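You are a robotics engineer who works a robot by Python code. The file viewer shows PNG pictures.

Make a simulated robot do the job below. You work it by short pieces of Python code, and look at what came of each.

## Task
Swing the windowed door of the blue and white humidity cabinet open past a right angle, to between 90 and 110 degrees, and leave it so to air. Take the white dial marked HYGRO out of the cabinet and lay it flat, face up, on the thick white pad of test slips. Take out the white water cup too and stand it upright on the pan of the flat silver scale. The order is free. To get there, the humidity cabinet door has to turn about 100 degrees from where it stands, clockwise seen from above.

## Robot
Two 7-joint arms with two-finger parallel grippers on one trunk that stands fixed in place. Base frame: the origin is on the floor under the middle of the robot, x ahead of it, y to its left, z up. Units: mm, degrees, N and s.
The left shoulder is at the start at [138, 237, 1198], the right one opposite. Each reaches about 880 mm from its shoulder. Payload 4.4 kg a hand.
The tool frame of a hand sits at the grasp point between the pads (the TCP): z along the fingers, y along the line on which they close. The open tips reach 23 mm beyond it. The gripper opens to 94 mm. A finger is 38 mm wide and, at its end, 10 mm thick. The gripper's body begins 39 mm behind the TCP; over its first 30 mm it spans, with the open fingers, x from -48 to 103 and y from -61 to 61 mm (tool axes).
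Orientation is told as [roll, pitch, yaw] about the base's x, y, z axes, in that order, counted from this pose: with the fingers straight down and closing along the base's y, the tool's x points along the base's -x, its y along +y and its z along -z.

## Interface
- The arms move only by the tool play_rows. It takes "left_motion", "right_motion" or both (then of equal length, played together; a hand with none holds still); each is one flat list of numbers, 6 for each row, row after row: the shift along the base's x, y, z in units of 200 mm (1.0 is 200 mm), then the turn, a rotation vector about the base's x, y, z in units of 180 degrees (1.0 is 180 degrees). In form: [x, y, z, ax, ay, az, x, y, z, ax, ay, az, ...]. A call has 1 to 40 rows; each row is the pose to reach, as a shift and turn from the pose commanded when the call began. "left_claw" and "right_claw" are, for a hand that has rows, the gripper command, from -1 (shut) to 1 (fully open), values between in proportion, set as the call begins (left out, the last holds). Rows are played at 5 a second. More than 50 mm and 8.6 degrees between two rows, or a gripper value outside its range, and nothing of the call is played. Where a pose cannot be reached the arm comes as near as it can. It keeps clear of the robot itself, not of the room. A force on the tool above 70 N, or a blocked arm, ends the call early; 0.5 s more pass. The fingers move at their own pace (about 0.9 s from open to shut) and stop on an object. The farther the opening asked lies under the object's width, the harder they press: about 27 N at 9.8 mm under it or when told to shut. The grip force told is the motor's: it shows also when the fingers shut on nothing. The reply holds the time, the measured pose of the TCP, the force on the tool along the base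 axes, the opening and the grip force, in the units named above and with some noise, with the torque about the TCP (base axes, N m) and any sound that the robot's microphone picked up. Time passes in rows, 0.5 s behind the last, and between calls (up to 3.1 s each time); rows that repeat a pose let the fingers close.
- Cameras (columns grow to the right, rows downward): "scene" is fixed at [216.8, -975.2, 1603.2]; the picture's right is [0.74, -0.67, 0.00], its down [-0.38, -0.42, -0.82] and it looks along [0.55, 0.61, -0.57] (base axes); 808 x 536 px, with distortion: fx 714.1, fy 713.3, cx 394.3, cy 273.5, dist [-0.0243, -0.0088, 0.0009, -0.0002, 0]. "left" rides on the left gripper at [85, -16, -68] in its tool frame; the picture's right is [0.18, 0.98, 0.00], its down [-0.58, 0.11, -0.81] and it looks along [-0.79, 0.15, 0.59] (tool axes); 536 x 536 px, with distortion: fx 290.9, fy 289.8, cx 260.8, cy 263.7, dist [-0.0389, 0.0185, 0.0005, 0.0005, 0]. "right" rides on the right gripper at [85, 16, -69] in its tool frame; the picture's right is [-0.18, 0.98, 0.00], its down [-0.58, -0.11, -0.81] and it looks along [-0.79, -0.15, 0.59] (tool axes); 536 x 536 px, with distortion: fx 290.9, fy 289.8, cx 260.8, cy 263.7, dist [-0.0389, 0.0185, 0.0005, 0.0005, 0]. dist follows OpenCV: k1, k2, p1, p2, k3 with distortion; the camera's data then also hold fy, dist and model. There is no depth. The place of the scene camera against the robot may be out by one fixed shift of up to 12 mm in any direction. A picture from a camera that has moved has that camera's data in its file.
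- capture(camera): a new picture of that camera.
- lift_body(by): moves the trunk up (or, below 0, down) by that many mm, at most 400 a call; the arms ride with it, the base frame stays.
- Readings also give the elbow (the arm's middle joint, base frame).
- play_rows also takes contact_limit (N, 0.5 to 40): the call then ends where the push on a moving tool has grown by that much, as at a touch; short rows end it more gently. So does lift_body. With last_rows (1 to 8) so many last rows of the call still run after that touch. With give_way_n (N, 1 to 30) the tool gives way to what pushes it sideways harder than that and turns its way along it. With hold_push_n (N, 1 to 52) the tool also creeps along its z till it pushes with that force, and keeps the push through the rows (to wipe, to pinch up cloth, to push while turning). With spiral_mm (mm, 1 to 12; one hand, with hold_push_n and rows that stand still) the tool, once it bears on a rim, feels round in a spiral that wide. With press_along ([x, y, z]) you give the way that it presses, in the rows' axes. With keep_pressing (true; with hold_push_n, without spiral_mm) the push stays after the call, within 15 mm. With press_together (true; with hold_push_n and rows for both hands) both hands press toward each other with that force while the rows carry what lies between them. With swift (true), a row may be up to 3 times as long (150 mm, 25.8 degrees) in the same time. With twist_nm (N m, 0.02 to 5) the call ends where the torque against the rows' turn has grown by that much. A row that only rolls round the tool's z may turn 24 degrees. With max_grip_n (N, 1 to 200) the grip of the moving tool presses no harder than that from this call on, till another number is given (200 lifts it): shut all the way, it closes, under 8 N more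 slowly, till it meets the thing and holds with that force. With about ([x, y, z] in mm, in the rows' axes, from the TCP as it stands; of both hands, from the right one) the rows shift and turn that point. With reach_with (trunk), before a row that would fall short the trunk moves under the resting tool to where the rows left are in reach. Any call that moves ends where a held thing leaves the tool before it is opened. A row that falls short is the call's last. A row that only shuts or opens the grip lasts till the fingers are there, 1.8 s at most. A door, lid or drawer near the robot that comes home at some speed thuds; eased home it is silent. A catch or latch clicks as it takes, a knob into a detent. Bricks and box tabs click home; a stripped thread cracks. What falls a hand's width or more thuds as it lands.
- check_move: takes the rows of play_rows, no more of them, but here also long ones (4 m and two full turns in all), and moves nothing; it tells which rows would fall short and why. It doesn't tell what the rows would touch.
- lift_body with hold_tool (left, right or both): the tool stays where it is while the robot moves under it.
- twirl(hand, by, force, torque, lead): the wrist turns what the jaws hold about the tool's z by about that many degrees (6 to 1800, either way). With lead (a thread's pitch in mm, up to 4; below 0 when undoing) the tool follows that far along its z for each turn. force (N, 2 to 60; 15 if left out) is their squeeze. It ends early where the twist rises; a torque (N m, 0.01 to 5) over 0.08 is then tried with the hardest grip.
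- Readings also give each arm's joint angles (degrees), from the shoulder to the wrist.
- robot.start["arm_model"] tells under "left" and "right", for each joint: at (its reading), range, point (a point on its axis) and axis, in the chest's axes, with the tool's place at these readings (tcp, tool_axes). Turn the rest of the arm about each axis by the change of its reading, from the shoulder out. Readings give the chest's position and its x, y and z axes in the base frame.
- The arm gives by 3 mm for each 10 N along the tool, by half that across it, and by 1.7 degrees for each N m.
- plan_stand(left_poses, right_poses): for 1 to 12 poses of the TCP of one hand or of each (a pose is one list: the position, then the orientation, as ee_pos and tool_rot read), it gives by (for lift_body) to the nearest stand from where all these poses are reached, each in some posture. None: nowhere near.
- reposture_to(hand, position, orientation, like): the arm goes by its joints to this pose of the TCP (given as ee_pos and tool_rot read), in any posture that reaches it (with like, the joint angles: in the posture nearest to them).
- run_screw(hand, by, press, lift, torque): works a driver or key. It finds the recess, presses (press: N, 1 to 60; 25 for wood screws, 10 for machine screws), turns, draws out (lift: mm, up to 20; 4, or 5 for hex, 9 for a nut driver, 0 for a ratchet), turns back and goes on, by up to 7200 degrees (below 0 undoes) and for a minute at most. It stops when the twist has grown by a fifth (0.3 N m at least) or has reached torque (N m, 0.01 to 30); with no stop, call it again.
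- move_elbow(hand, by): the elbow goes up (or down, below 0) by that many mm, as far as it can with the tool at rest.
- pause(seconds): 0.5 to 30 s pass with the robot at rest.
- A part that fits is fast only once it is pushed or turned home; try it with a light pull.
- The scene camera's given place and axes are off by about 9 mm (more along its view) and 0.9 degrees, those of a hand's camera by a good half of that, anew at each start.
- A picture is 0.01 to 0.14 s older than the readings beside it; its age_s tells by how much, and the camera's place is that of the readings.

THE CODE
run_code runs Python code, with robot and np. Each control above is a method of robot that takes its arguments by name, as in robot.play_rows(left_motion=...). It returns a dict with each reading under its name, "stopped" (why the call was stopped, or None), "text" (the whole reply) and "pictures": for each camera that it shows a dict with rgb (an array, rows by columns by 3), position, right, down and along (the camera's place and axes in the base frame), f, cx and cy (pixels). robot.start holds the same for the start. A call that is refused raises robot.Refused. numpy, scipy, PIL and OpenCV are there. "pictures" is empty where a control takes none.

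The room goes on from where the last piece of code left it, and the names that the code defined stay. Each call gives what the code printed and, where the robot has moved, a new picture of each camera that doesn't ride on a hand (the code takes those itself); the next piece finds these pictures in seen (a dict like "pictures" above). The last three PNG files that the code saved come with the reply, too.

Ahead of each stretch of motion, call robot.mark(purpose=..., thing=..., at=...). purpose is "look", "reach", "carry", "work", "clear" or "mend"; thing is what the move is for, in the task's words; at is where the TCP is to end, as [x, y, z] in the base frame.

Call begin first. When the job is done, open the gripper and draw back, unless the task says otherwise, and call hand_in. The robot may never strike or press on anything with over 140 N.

Request:
begin()

```text
The code runs in /workdir/runs/start0.
t: 0.0
left_ee_pos: [633.0, 58.8, 1179.6]
left_tool_rot: [0.0, -0.1, 0.0]
left_force: [0.2, 0.7, -0.5]
left_ft_torque: [0.0, 0.03, -0.03]
left_grip_width: 94.1
left_finger_force: 0.2
left_joint angles: [99.8, 44.6, -54.7, 92.3, 94.6, -108.2, 70.4]
left_elbow: [495.1, 354.0, 1229.6]
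right_ee_pos: [409.2, -337.9, 1191.9]
right_tool_rot: [0.0, 0.0, -0.1]
right_force: [-0.1, 0.6, 0.5]
right_ft_torque: [0.0, 0.01, -0.03]
right_grip_width: 94.2
right_finger_force: 0.0
right_joint angles: [39.7, 105.8, 1.5, 133.4, -60.4, 97.6, -126.2]
right_elbow: [188.3, -595.1, 1291.4]
trunk travel left (down, up): [-192.0, 197.0]
chest position: [91.9, -0.4, 1183.5]
chest axes: [[0.9709, 0.0, -0.2395], [0.0, 1.0, 0.0], [0.2395, 0.0, 0.9709]]
at 0 s; pictures: scene
```

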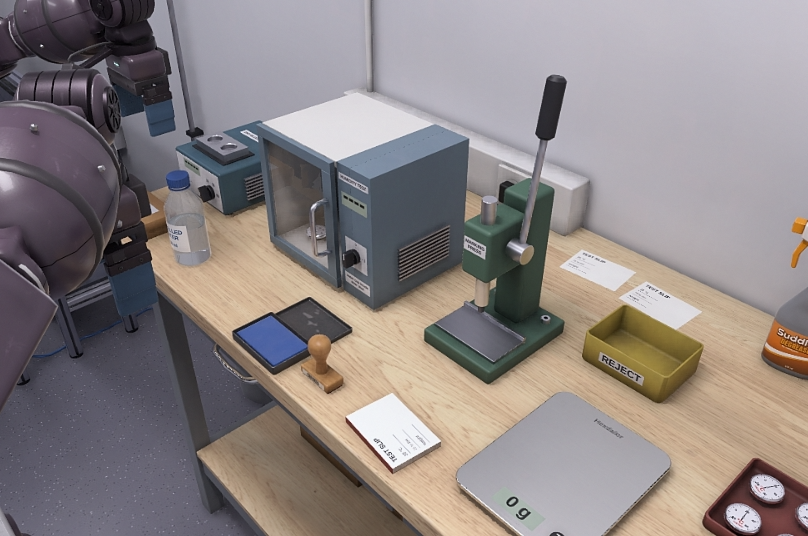

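```python
from PIL import Image
import cv2, json
print(robot.start.keys())
print(robot.start['arm_model'])
P={}
for c in ['scene','left','right']:
    r=robot.capture(camera=c)
    p=r['pictures'][c]; P[c]=p
    print(c,{k:v for k,v in p.items() if k!='rgb'})
    im=Image.fromarray(p['rgb']); im=im.resize((im.width*2,im.height*2),Image.LANCZOS); im.save(c+'0.png')
```

```text
dict_keys(['stopped', 'text', 't', 'left_ee_pos', 'left_tool_rot', 'left_force', 'left_ft_torque', 'left_grip_width', 'left_finger_force', 'left_joint angles', 'left_elbow', 'right_ee_pos', 'right_tool_rot', 'right_force', 'right_ft_torque', 'right_grip_width', 'right_finger_force', 'right_joint angles', 'right_elbow', 'trunk travel left (down, up)', 'chest position', 'chest axes', 'pictures', 'arm_model'])
{'left': {'at': [99.83, 44.61, -54.71, 92.3, 94.58, -108.15, 70.36], 'range': [[-66.0, 170.0], [-23.0, 147.0], [-147.0, 147.0], [2.0, 144.0], [-164.0, 164.0], [-115.0, 115.0], [-172.0, 172.0]], 'point': [[20.0, 170.8, 0.0], [41.5, 237.2, 24.4], [139.8, 281.6, 56.0], [377.6, 357.3, 142.0], [431.8, 269.8, 193.3], [487.4, 59.6, 282.5], [500.5, 59.5, 229.1]], 'axis': [[0.0, -0.9553, -0.2955], [-0.1708, -0.2912, 0.9413], [-0.8746, -0.3952, -0.2809], [0.4015, -0.2656, -0.8765], [-0.2365, 0.8945, -0.3794], [-0.914, -0.3373, -0.2254], [-0.2395, 0.0001, 0.9709]], 'slides': [False, False, False, False, False, False, False], 'tcp': [526.2, 59.5, 125.2], 'tool_axes': [[-0.9709, -0.0013, -0.2395], [-0.0012, 1.0, -0.0004], [0.2395, -0.0001, -0.9709]]}, 'right': {'at': [39.74, 105.8, 1.46, 133.36, -60.41, 97.56, -126.19], 'range': [[-66.0, 170.0], [-23.0, 147.0], [-147.0, 147.0], [2.0, 144.0], [-164.0, 164.0], [-115.0, 115.0], [-172.0, 172.0]], 'point': [[20.0, -170.8, 0.0], [34.0, -243.3, 4.8], [35.7, -351.2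, 36.0], [63.6, -596.8, 128.7], [139.6, -526.1, 178.4], [265.7, -338.0, 241.1], [278.8, -338.0, 187.7]], 'axis': [[0.0, -0.9553, 0.2955], [-0.7689, -0.1889, -0.6108], [0.0155, -0.9606, 0.2777], [-0.6586, 0.1992, 0.7257], [0.5364, 0.8006, 0.2671], [-0.7841, 0.5898, -0.1931], [0.2388, -0.0004, -0.9711]], 'slides': [False, False, False, False, False, False, False], 'tcp': [304.4, -338.1, 83.8], 'tool_axes': [[-0.9711, -0.0009, -0.2388], [-0.0007, 1.0, -0.0006], [0.2388, -0.0004, -0.9711]]}}
scene {'position': array([ 216.8, -975.2, 1603.2]), 'right': array([ 0.7403, -0.6723,  0.    ]), 'down': array([-0.3831, -0.4218, -0.8218]), 'along': array([ 0.5525,  0.6083, -0.5698]), 'f': 714.1, 'cx': 394.3, 'cy': 273.5, 'fy': 713.3, 'dist': array([-0.0243, -0.0088,  0.0009, -0.0002,  0.    ]), 'model': 'radial', 'age_s': 0.072}
left {'position': array([ 547.4,   42.2, 1247.5]), 'right': array([-0.185 ,  0.9828, -0.0023]), 'down': array([0.5814, 0.1114, 0.806 ]), 'along': array([ 0.7923,  0.1477, -0.592 ]), 'f': 290.9, 'cx': 260.8, 'cy': 263.7, 'fy': 289.8, 'dist': array([-0.0389,  0.0185,  0.0005,  0.0005,  0.    ]), 'model': 'radial', 'age_s': 0.036}
right {'position': array([ 322.8, -322.2, 1261.3]), 'right': array([ 1.810e-01,  9.835e-01, -6.000e-04]), 'down': array([ 0.5812, -0.1065,  0.8067]), 'along': array([ 0.7934, -0.1463, -0.591 ]), 'f': 290.9, 'cx': 260.8, 'cy': 263.7, 'fy': 289.8, 'dist': array([-0.0389,  0.0185,  0.0005,  0.0005,  0.    ]), 'model': 'radial', 'age_s': 0.048}
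at 0 s; pictures: scene0.png, left0.png, right0.png
```

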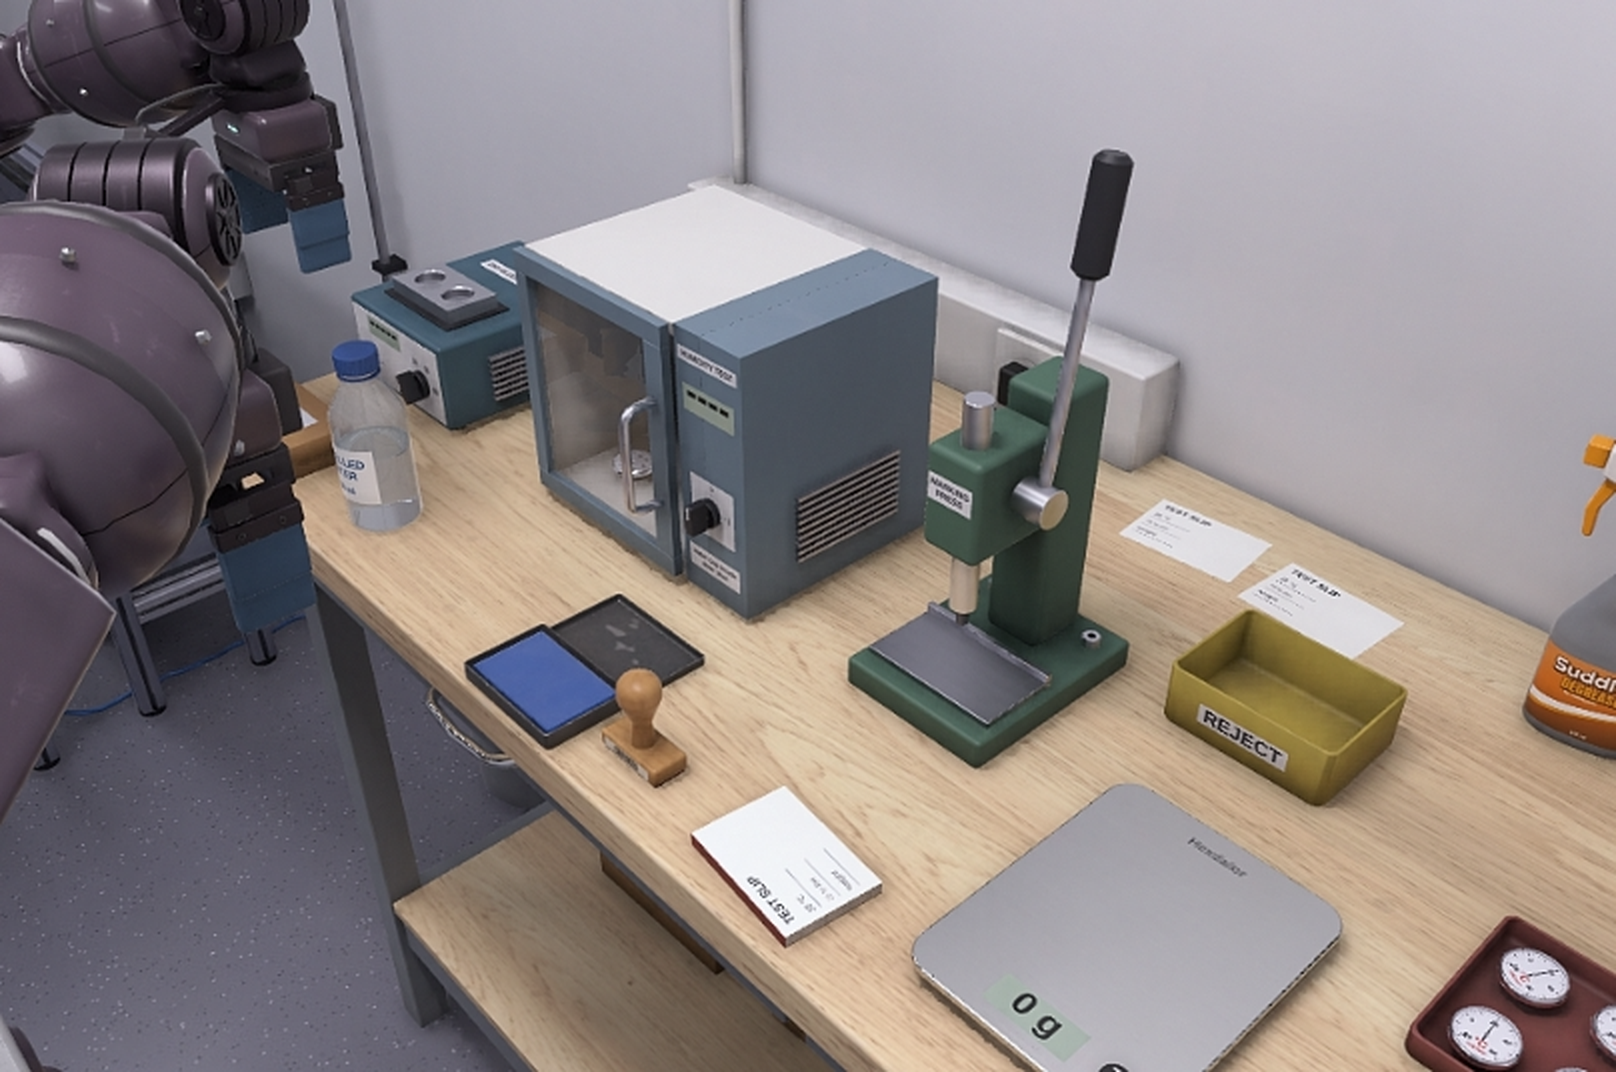

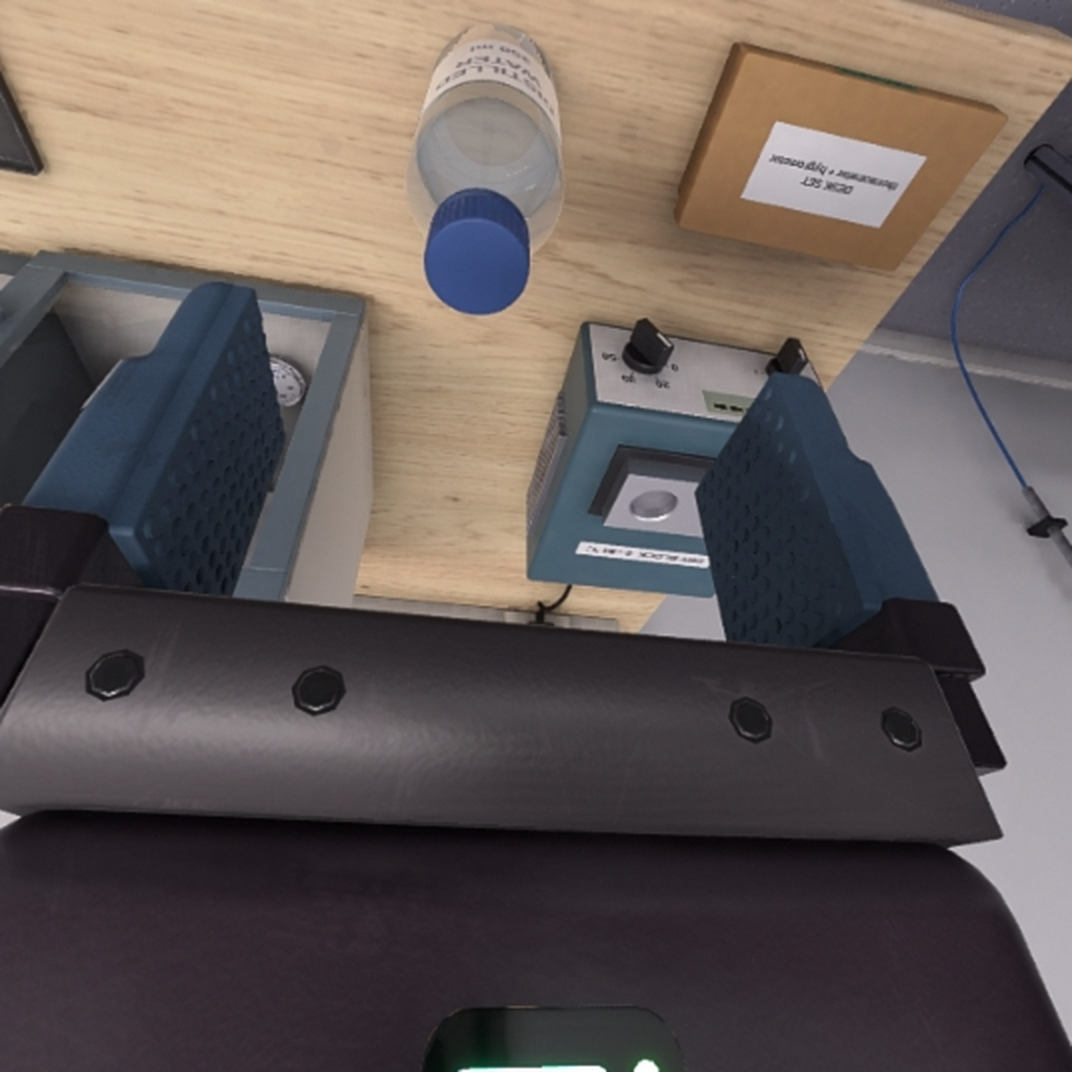

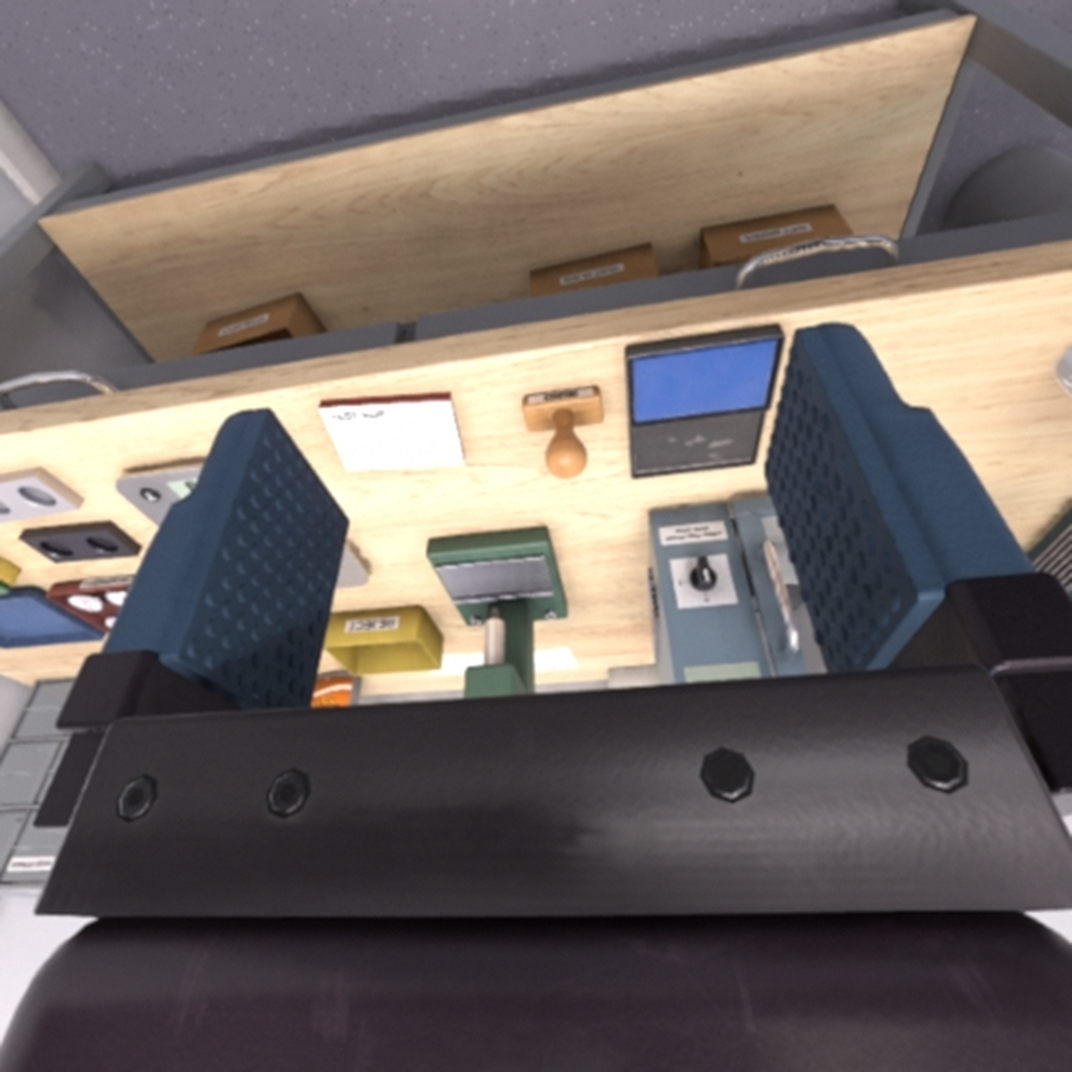

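```python
def ray(p,uv):
    K=np.array([[p['f'],0,p['cx']],[0,p['fy'],p['cy']],[0,0,1]])
    n=cv2.undistortPoints(np.array([[uv]],float),K,np.array(p['dist']))[0,0]
    d=n[0]*np.array(p['right'])+n[1]*np.array(p['down'])+np.array(p['along'])
    return np.array(p['position'],float), d/np.linalg.norm(d)
def onz(p,uv,z):
    o,d=ray(p,uv); return o+d*(z-o[2])/d[2]
def onplane(p,uv,pt,n):
    o,d=ray(p,uv); n=np.array(n,float); return o+d*((np.array(pt)-o)@n)/(d@n)
def tri(*obs):
    A=np.zeros((3,3));b=np.zeros(3);R=[]
    for p,uv in obs:
        o,d=ray(p,uv);M=np.eye(3)-np.outer(d,d);A+=M;b+=M@o;R.append((o,M))
    X=np.linalg.solve(A,b)
    return X,[float(np.linalg.norm(M@(X-o))) for o,M in R]
def proj(p,X):
    X=np.atleast_2d(np.array(X,float))-p['position']
    c=np.stack([X@p['right'],X@p['down'],X@p['along']],1)
    K=np.array([[p['f'],0,p['cx']],[0,p['fy'],p['cy']],[0,0,1]])
    return cv2.projectPoints(c,np.zeros(3),np.zeros(3),K,np.array(p['dist']))[0][:,0]
from PIL import ImageDraw
def crop(p,box,s,name,grid=20,pts=None,gain=1.0):
    x0,y0,x1,y1=box
    a=p['rgb'][y0:y1,x0:x1]
    if gain!=1: a=np.clip(a.astype(float)*gain,0,255).astype(np.uint8)
    im=Image.fromarray(a).resize(((x1-x0)*s,(y1-y0)*s),Image.BICUBIC)
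    d=ImageDraw.Draw(im)
    if grid:
        for x in range((x0//grid+1)*grid,x1,grid):
            X=(x-x0+.5)*s; d.line([(X,0),(X,8)],fill=(255,0,0)); d.text((X+2,8),str(x),fill=(255,0,0))
            for y in range((y0//grid+1)*grid,y1,grid):
                Y=(y-y0+.5)*s; d.line([(X-2,Y),(X+2,Y)],fill=(255,0,0)); d.line([(X,Y-2),(X,Y+2)],fill=(255,0,0))
        for y in range((y0//grid+1)*grid,y1,grid):
            Y=(y-y0+.5)*s; d.line([(0,Y),(8,Y)],fill=(255,0,0)); d.text((10,Y-5),str(y),fill=(255,0,0))
    if pts is not None:
        for u,v in pts:
            X=(u-x0+.5)*s;Y=(v-y0+.5)*s; d.ellipse([X-3,Y-3,X+3,Y+3],outline=(0,255,0))
    im.save(name)
crop(P['scene'],(240,80,480,320),5,'a.png')
crop(P['left'],(0,100,220,320),5,'b.png')
crop(P['right'],(140,150,420,350),5,'c.png')
```

```text
at 0 s; pictures: a.png, b.png, c.png
```

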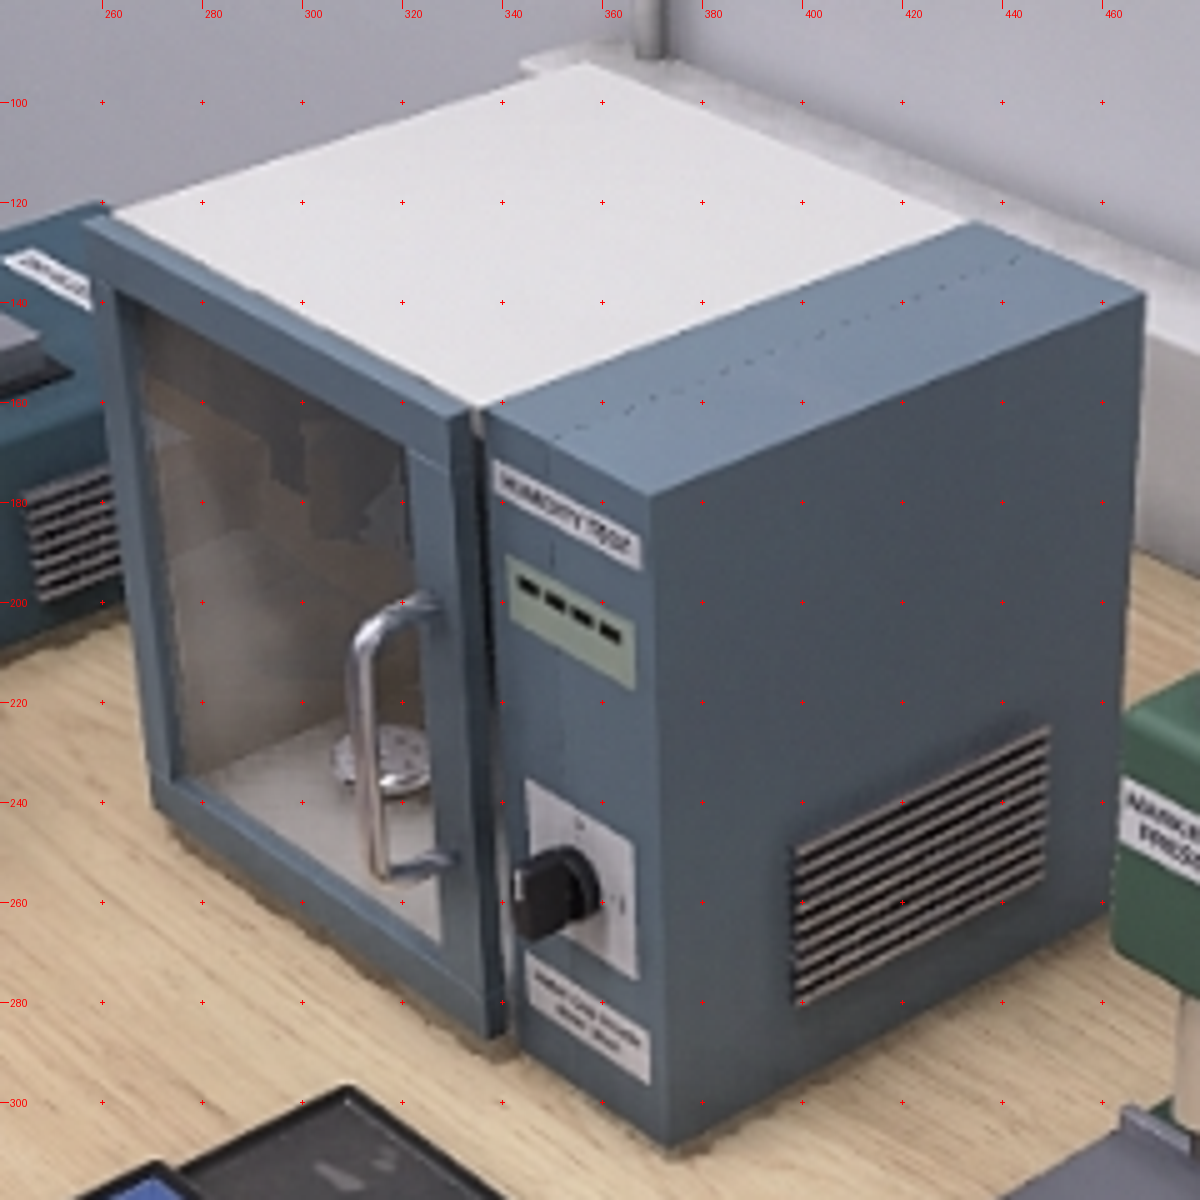

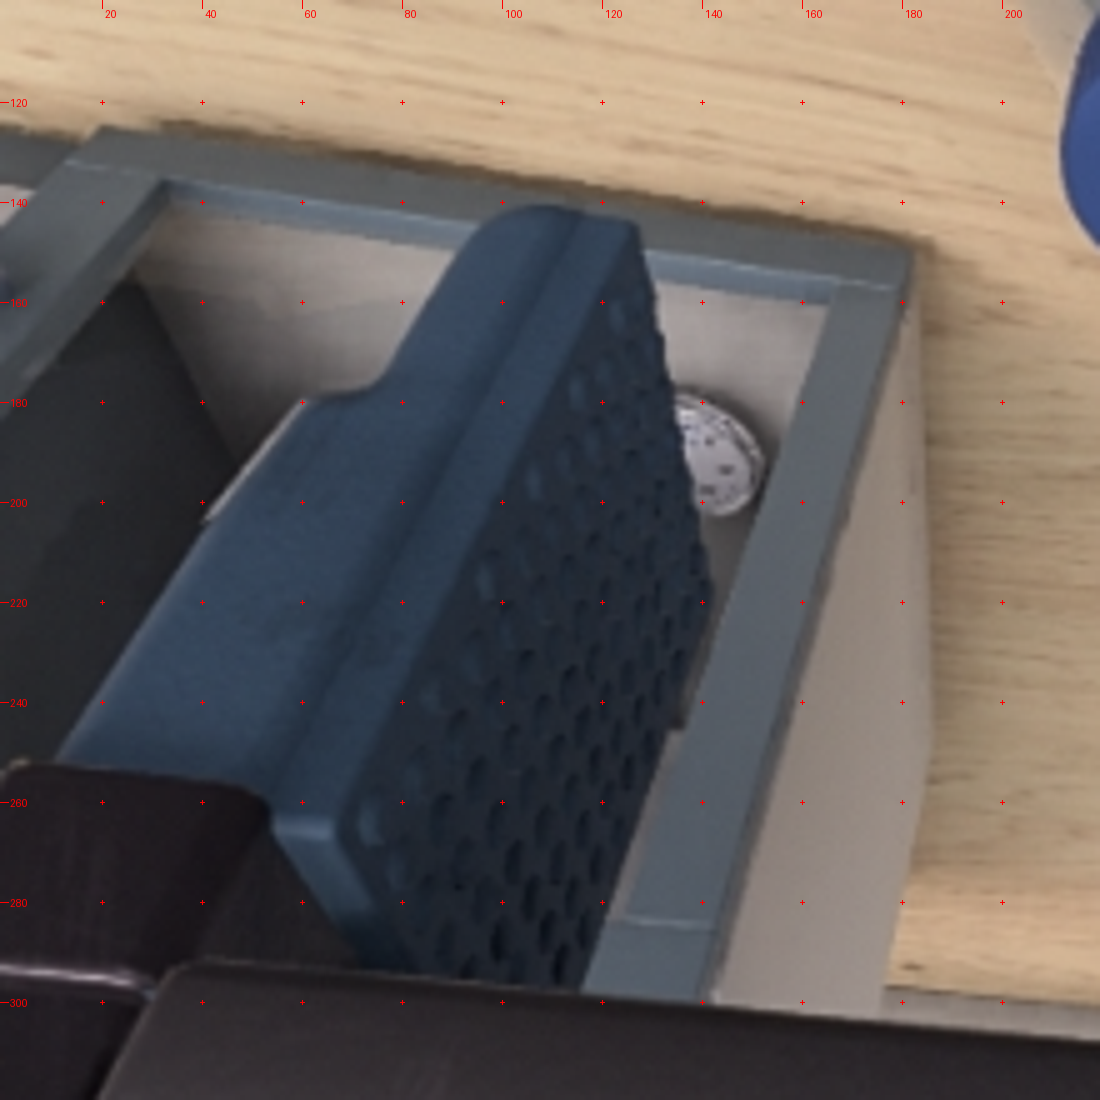

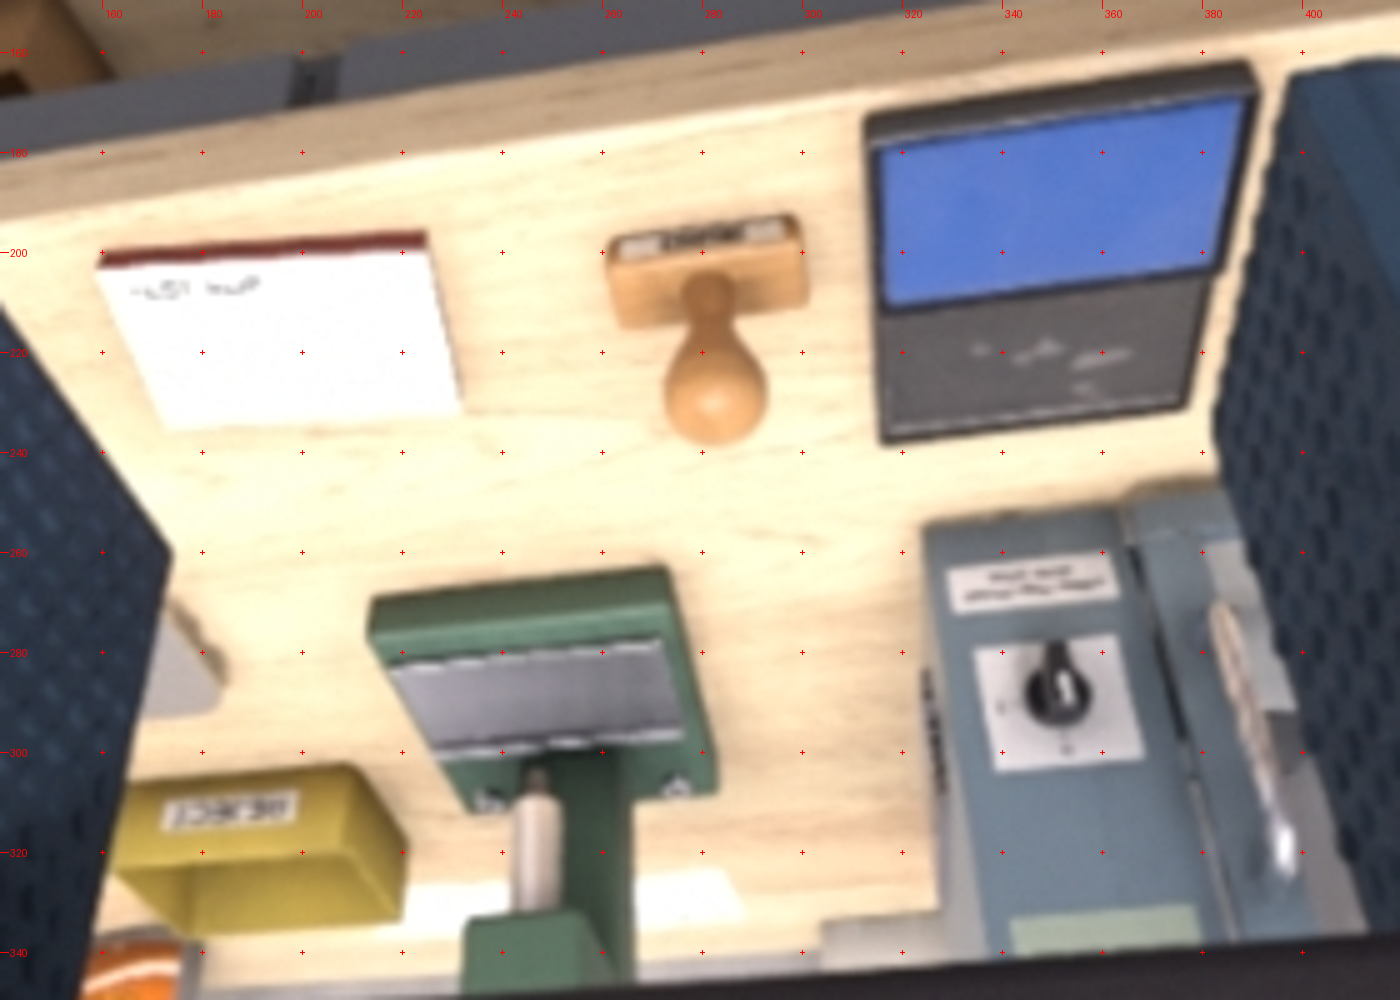

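```python
S,L,R=P['scene'],P['left'],P['right']
np.set_printoptions(precision=1,suppress=True)
pairs={
'pad near-left':[(S,(346,416.3)),(R,(225,199.5))],
'pad near-right':[(S,(392.6,467)),(R,(159.3,203.3))],
'pad far-left':[(S,(391,393)),(R,(231.6,232))],
'pad far-right':[(S,(440,442)),(R,(172.8,235.3))],
'cab bottom right':[(S,(373,308.6)),(R,(324.5,254))],
'knobplate br':[(S,(367,275.4)),(R,(334.4,279.2))],
'knobplate tr':[(S,(366.3,248.8)),(R,(338.8,304))],
'knobplate tl':[(S,(344.6,235.2)),(R,(368.4,301))],
'door br':[(S,(337,287.3)),(R,(367,248.4)),(L,(19.5,125))],
'door bl':[(S,(270,241)),(L,(182,149))],
'win bl':[(S,(273.5,235.5)),(L,(166,156))],
'win tl':[(S,(262.6,137.3)),(L,(121,283))],
'dial':[(S,(316.5,231.5)),(L,(139.5,190))],
'cap':[(S,(177.3,175.5)),(L,(238.5,132))],
'handle lo':[(S,(315.5,253)),(R,(384,272))],
'handle hi':[(S,(312.5,208)),(R,(396,318))],
'ink corner':[(S,(309,296.7)),(R,(377,231)),(L,(21,86))],
}
for k,v in pairs.items():
    X,e=tri(*v); print(k,X,np.array(e))
crop(S,(130,140,290,290),7,'a.png')
crop(S,(320,360,700,536),4,'b.png')
crop(L,(180,0,320,180),6,'c.png')
```

```text
pad near-left [ 620.3 -434.9  905.6] [0.8 0.8]
pad near-right [ 607.5 -541.1  907.3] [1.2 1.2]
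pad far-left [ 693.3 -443.7  907.7] [0.1 0.1]
pad far-right [ 681.1 -551.2  907.9] [0.7 0.7]
cab bottom right [ 802.6 -278.4  900.3] [2.9 2.9]
knobplate br [ 800.9 -268.2  962.3] [1.8 1.8]
knobplate tr [ 800.9 -268.6 1013.7] [0.3 0.3]
knobplate tl [ 800.1 -217.1 1014. ] [1. 1.]
door br [ 778.  -206.9  915.3] [8.1 5.5 5.9]
door bl [777.1 -19.1 916.3] [6.9 6.9]
win bl [776.6 -35.  935.7] [6.3 6.3]
win tl [ 778.2  -36.3 1120.8] [6.8 6.8]
dial [840.7 -75.5 934.2] [7.6 7.6]
cap [ 656.1   45.4 1066. ] [5.9 5.9]
handle lo [ 762.3 -188.2  982.1] [2. 2.]
handle hi [ 761.1 -191.4 1067.3] [0.8 0.8]
ink corner [ 734.3 -190.7  909.7] [6.6 2.7 6.2]
at 0 s; pictures: a.png, b.png, c.png
```

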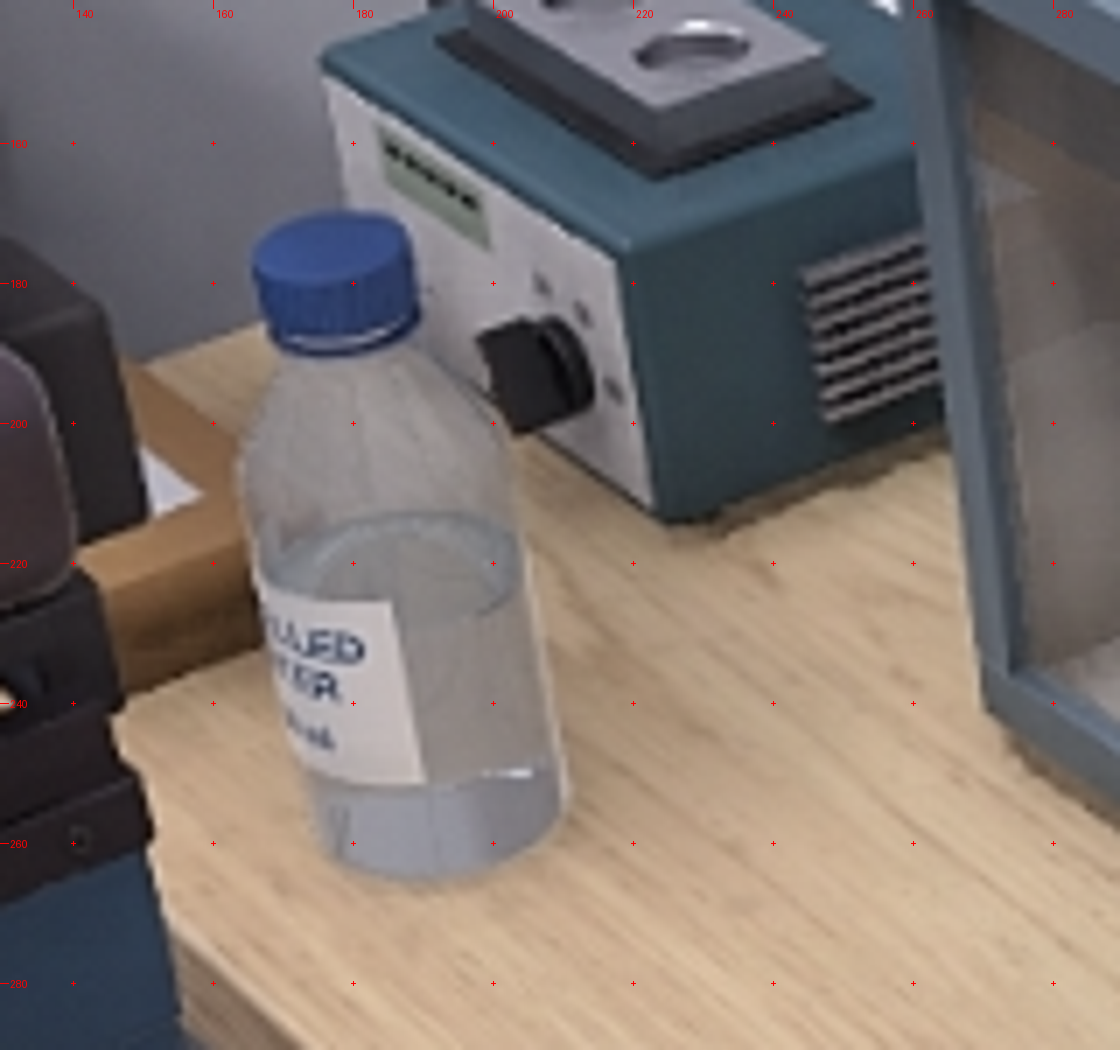

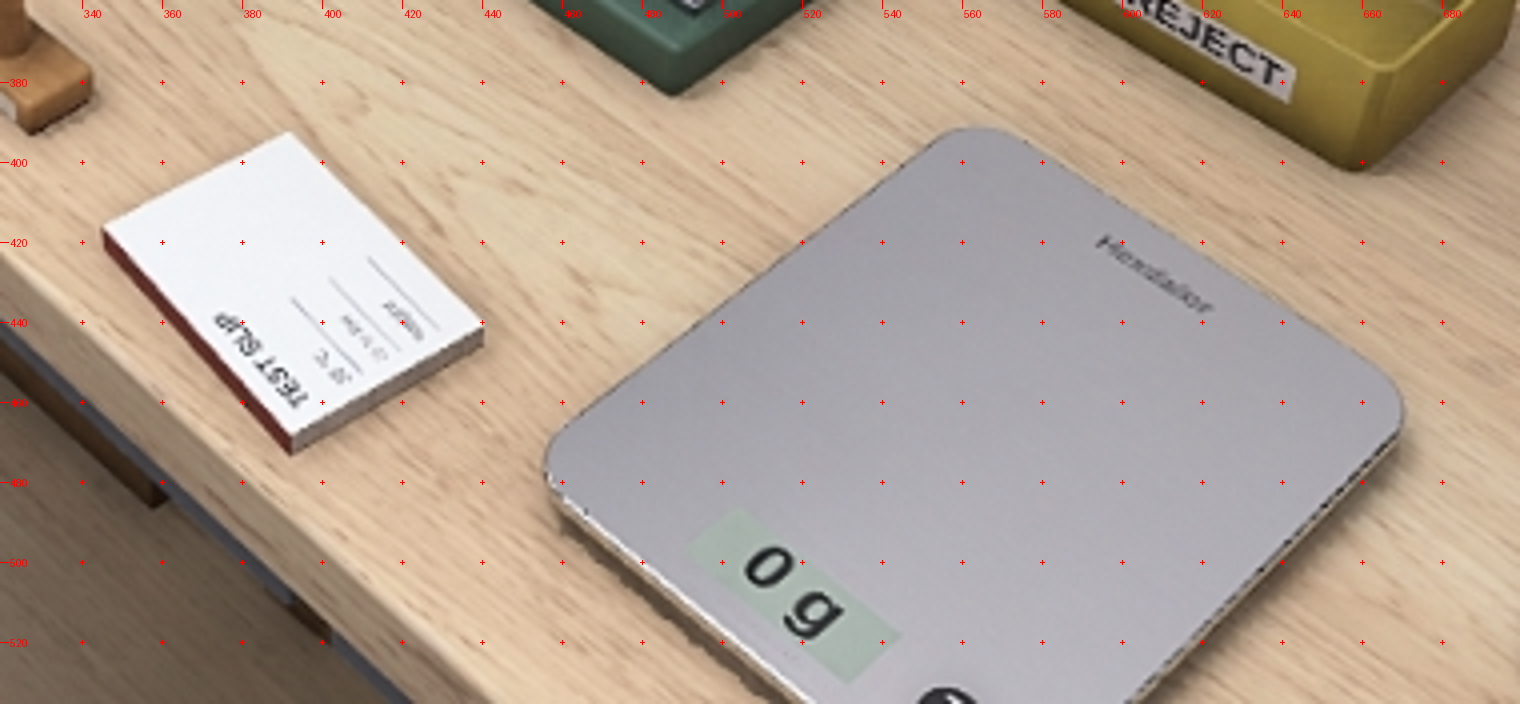

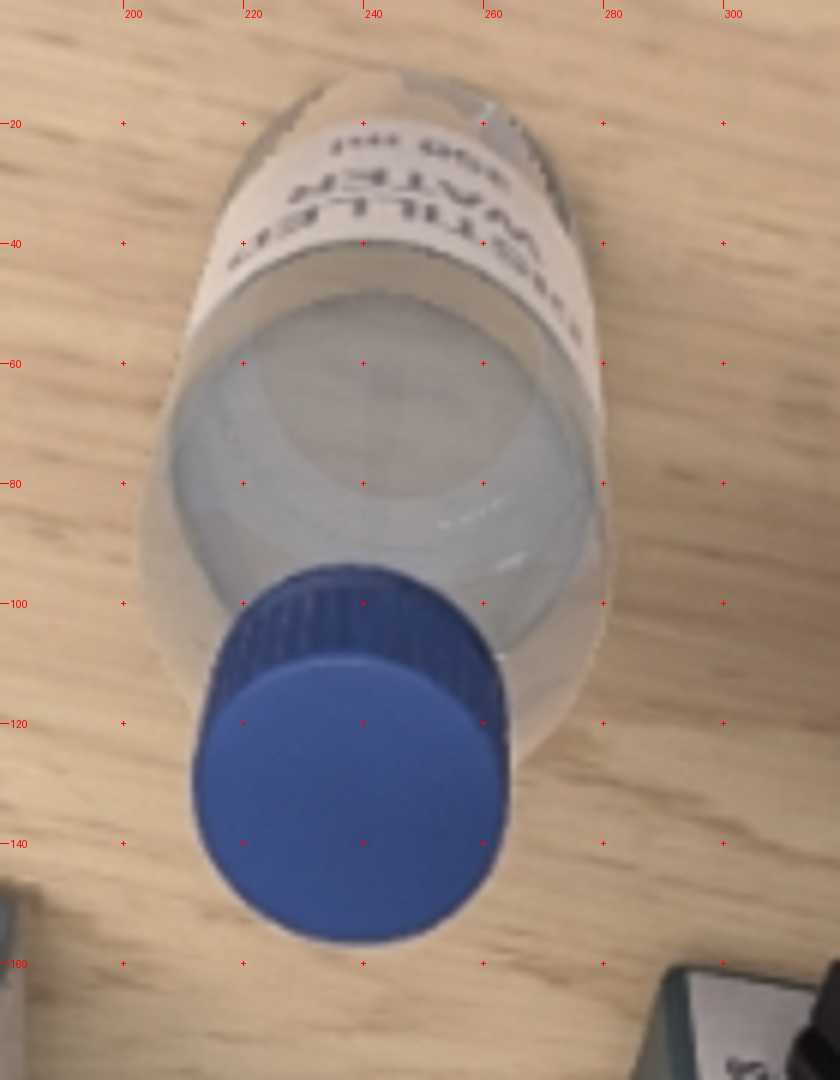

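```python
from scipy.spatial.transform import Rotation as Rot
R0=np.diag([-1.,1,-1])
def toolR(rpy): return Rot.from_euler('xyz',rpy,degrees=True).as_matrix()@R0
def rpy_of(M): return Rot.from_matrix(M@R0.T).as_euler('xyz',degrees=True)
st=robot.start
def tips(pos,rpy,w=94):
    M=toolR(rpy);o=[]
    for sy in(-1,1):
        for t in (0,10):
            for sx in(-19,19):
                o.append(np.array(pos)+M@np.array([sx,sy*(w/2+t),23]))
    return np.array(o)
tl=tips(st['left_ee_pos'],st['left_tool_rot']);tr=tips(st['right_ee_pos'],st['right_tool_rot'])
crop(S,(90,40,200,150),9,'a.png',10,proj(S,tl),1.5)
crop(S,(80,210,190,330),9,'b.png',10,proj(S,tr),1.5)
print(proj(S,tl),proj(S,tr))
crop(L,(60,120,460,280),3,'c1.png',20,proj(L,tl),1.3)
crop(R,(60,130,460,290),3,'c2.png',20,proj(R,tr),1.3)
a=Image.open('c1.png');b=Image.open('c2.png');c=Image.new('RGB',(a.width,a.height*2));c.paste(a,(0,0));c.paste(b,(0,a.height));
import os;os.remove('c1.png');os.remove('c2.png');c.save('c.png')
print(proj(L,tl),proj(R,tr))
```

```text
[[172.6 133.4]
 [149.7 140.4]
 [175.7 135.4]
 [152.8 142.4]
 [144.8 116.1]
 [122.6 122.4]
 [142.  114.4]
 [119.9 120.6]] [[157.6 300.1]
 [122.2 315.6]
 [162.2 304.5]
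 [126.6 320.3]
 [117.7 262. ]
 [ 84.  275.3]
 [113.8 258.3]
 [ 80.3 271.4]]
[[153.6 229.3]
 [142.6 157.3]
 [130.9 226.6]
 [113.2 152.9]
 [346.9 253.2]
 [386.1 195.7]
 [365.2 255.5]
 [408.4 199.4]] [[177.  250.7]
 [139.3 193.3]
 [158.8 252.9]
 [117.2 196.8]
 [368.8 228. ]
 [380.6 156.7]
 [391.2 225.4]
 [409.7 152.5]]
at 0 s; pictures: a.png, b.png, c.png
```

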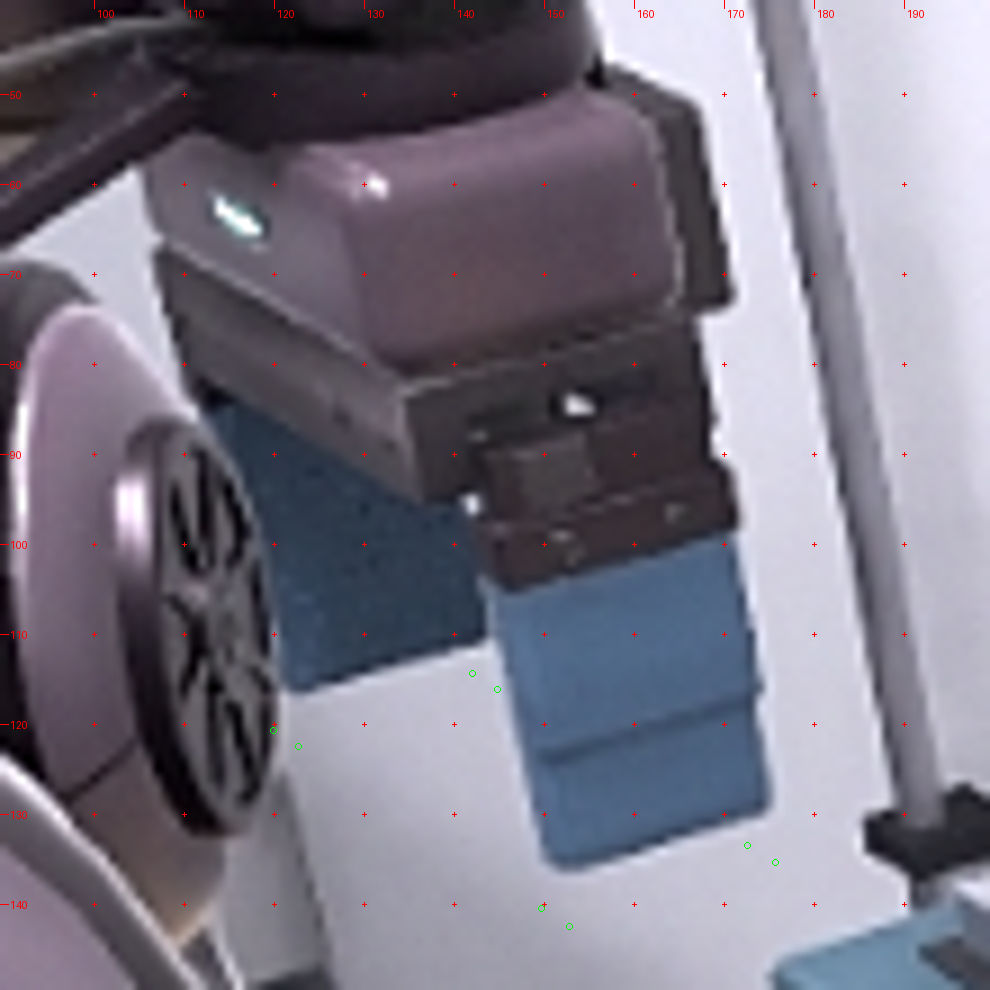

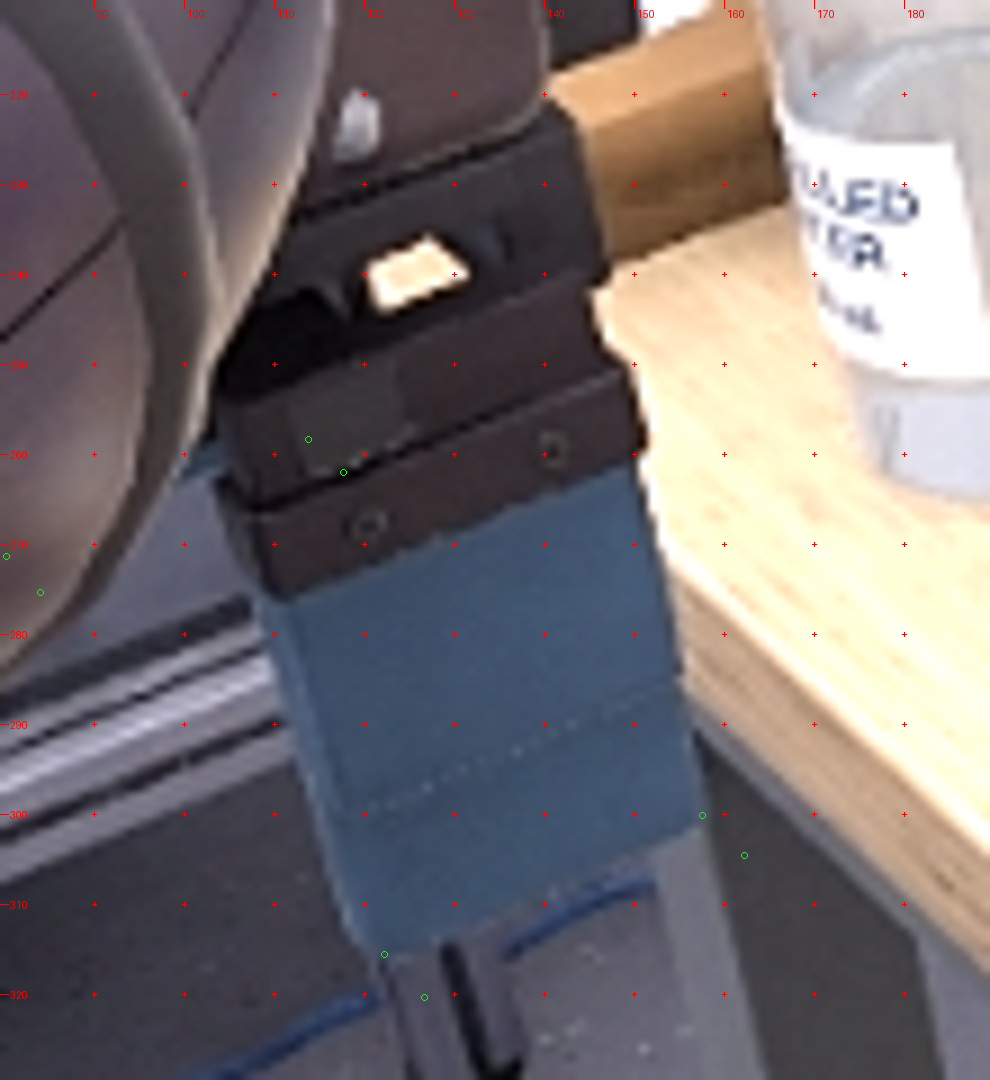

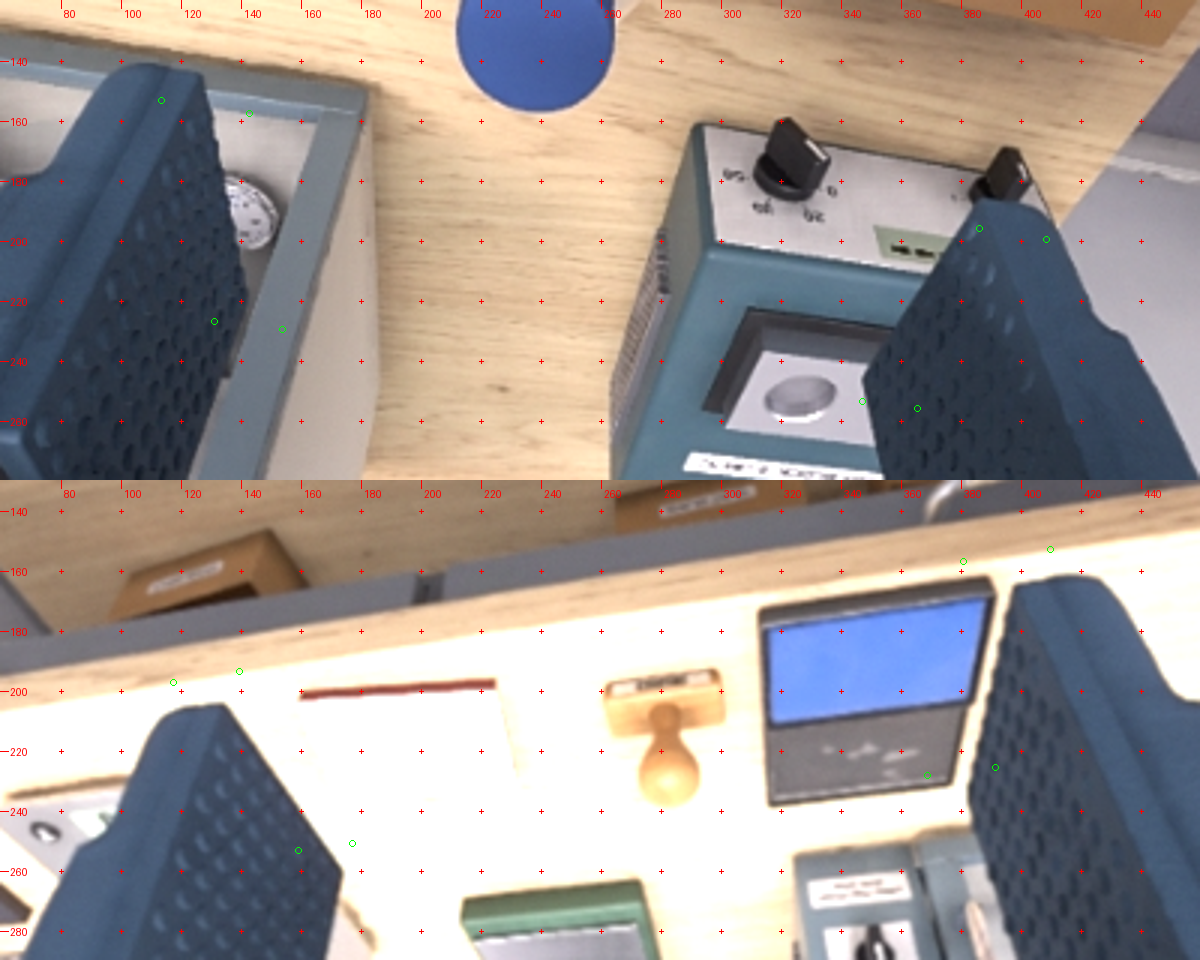

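```python
def cap(c,n=4):
    rs=[robot.capture(camera=c) for i in range(n)]
    ps=[r['pictures'][c] for r in rs]
    p=dict(ps[-1]); p['rgb']=np.mean([q['rgb'].astype(float) for q in ps],0).round().astype(np.uint8)
    for k in('position','right','down','along'): p[k]=np.mean([q[k] for q in ps],0)
    p['cam']=c; p['r']={k:v for k,v in rs[-1].items() if k!='pictures'}
    return p
S=cap('scene',6);L=cap('left',6);R=cap('right',6)
print(L['r'])
np.set_printoptions(precision=4,suppress=True)
for p in (L,R): print(p['position'],p['right'],p['down'],p['along'])
crop(S,(245,110,385,230),9,'a.png',10,gain=1.3)
crop(S,(245,190,385,320),9,'b.png',10,gain=1.3)
crop(R,(305,150,425,345),7,'c.png',10)
```

```text
{'stopped': None, 'text': 'taken', 'taken': ''}
[ 547.4   42.2 1247.5] [-0.185   0.9828 -0.0023] [0.5814 0.1114 0.806 ] [ 0.7923  0.1477 -0.592 ]
[ 322.8 -322.2 1261.3] [ 0.181   0.9835 -0.0006] [ 0.5812 -0.1065  0.8067] [ 0.7934 -0.1463 -0.591 ]
at 0 s; pictures: a.png, b.png, c.png
```

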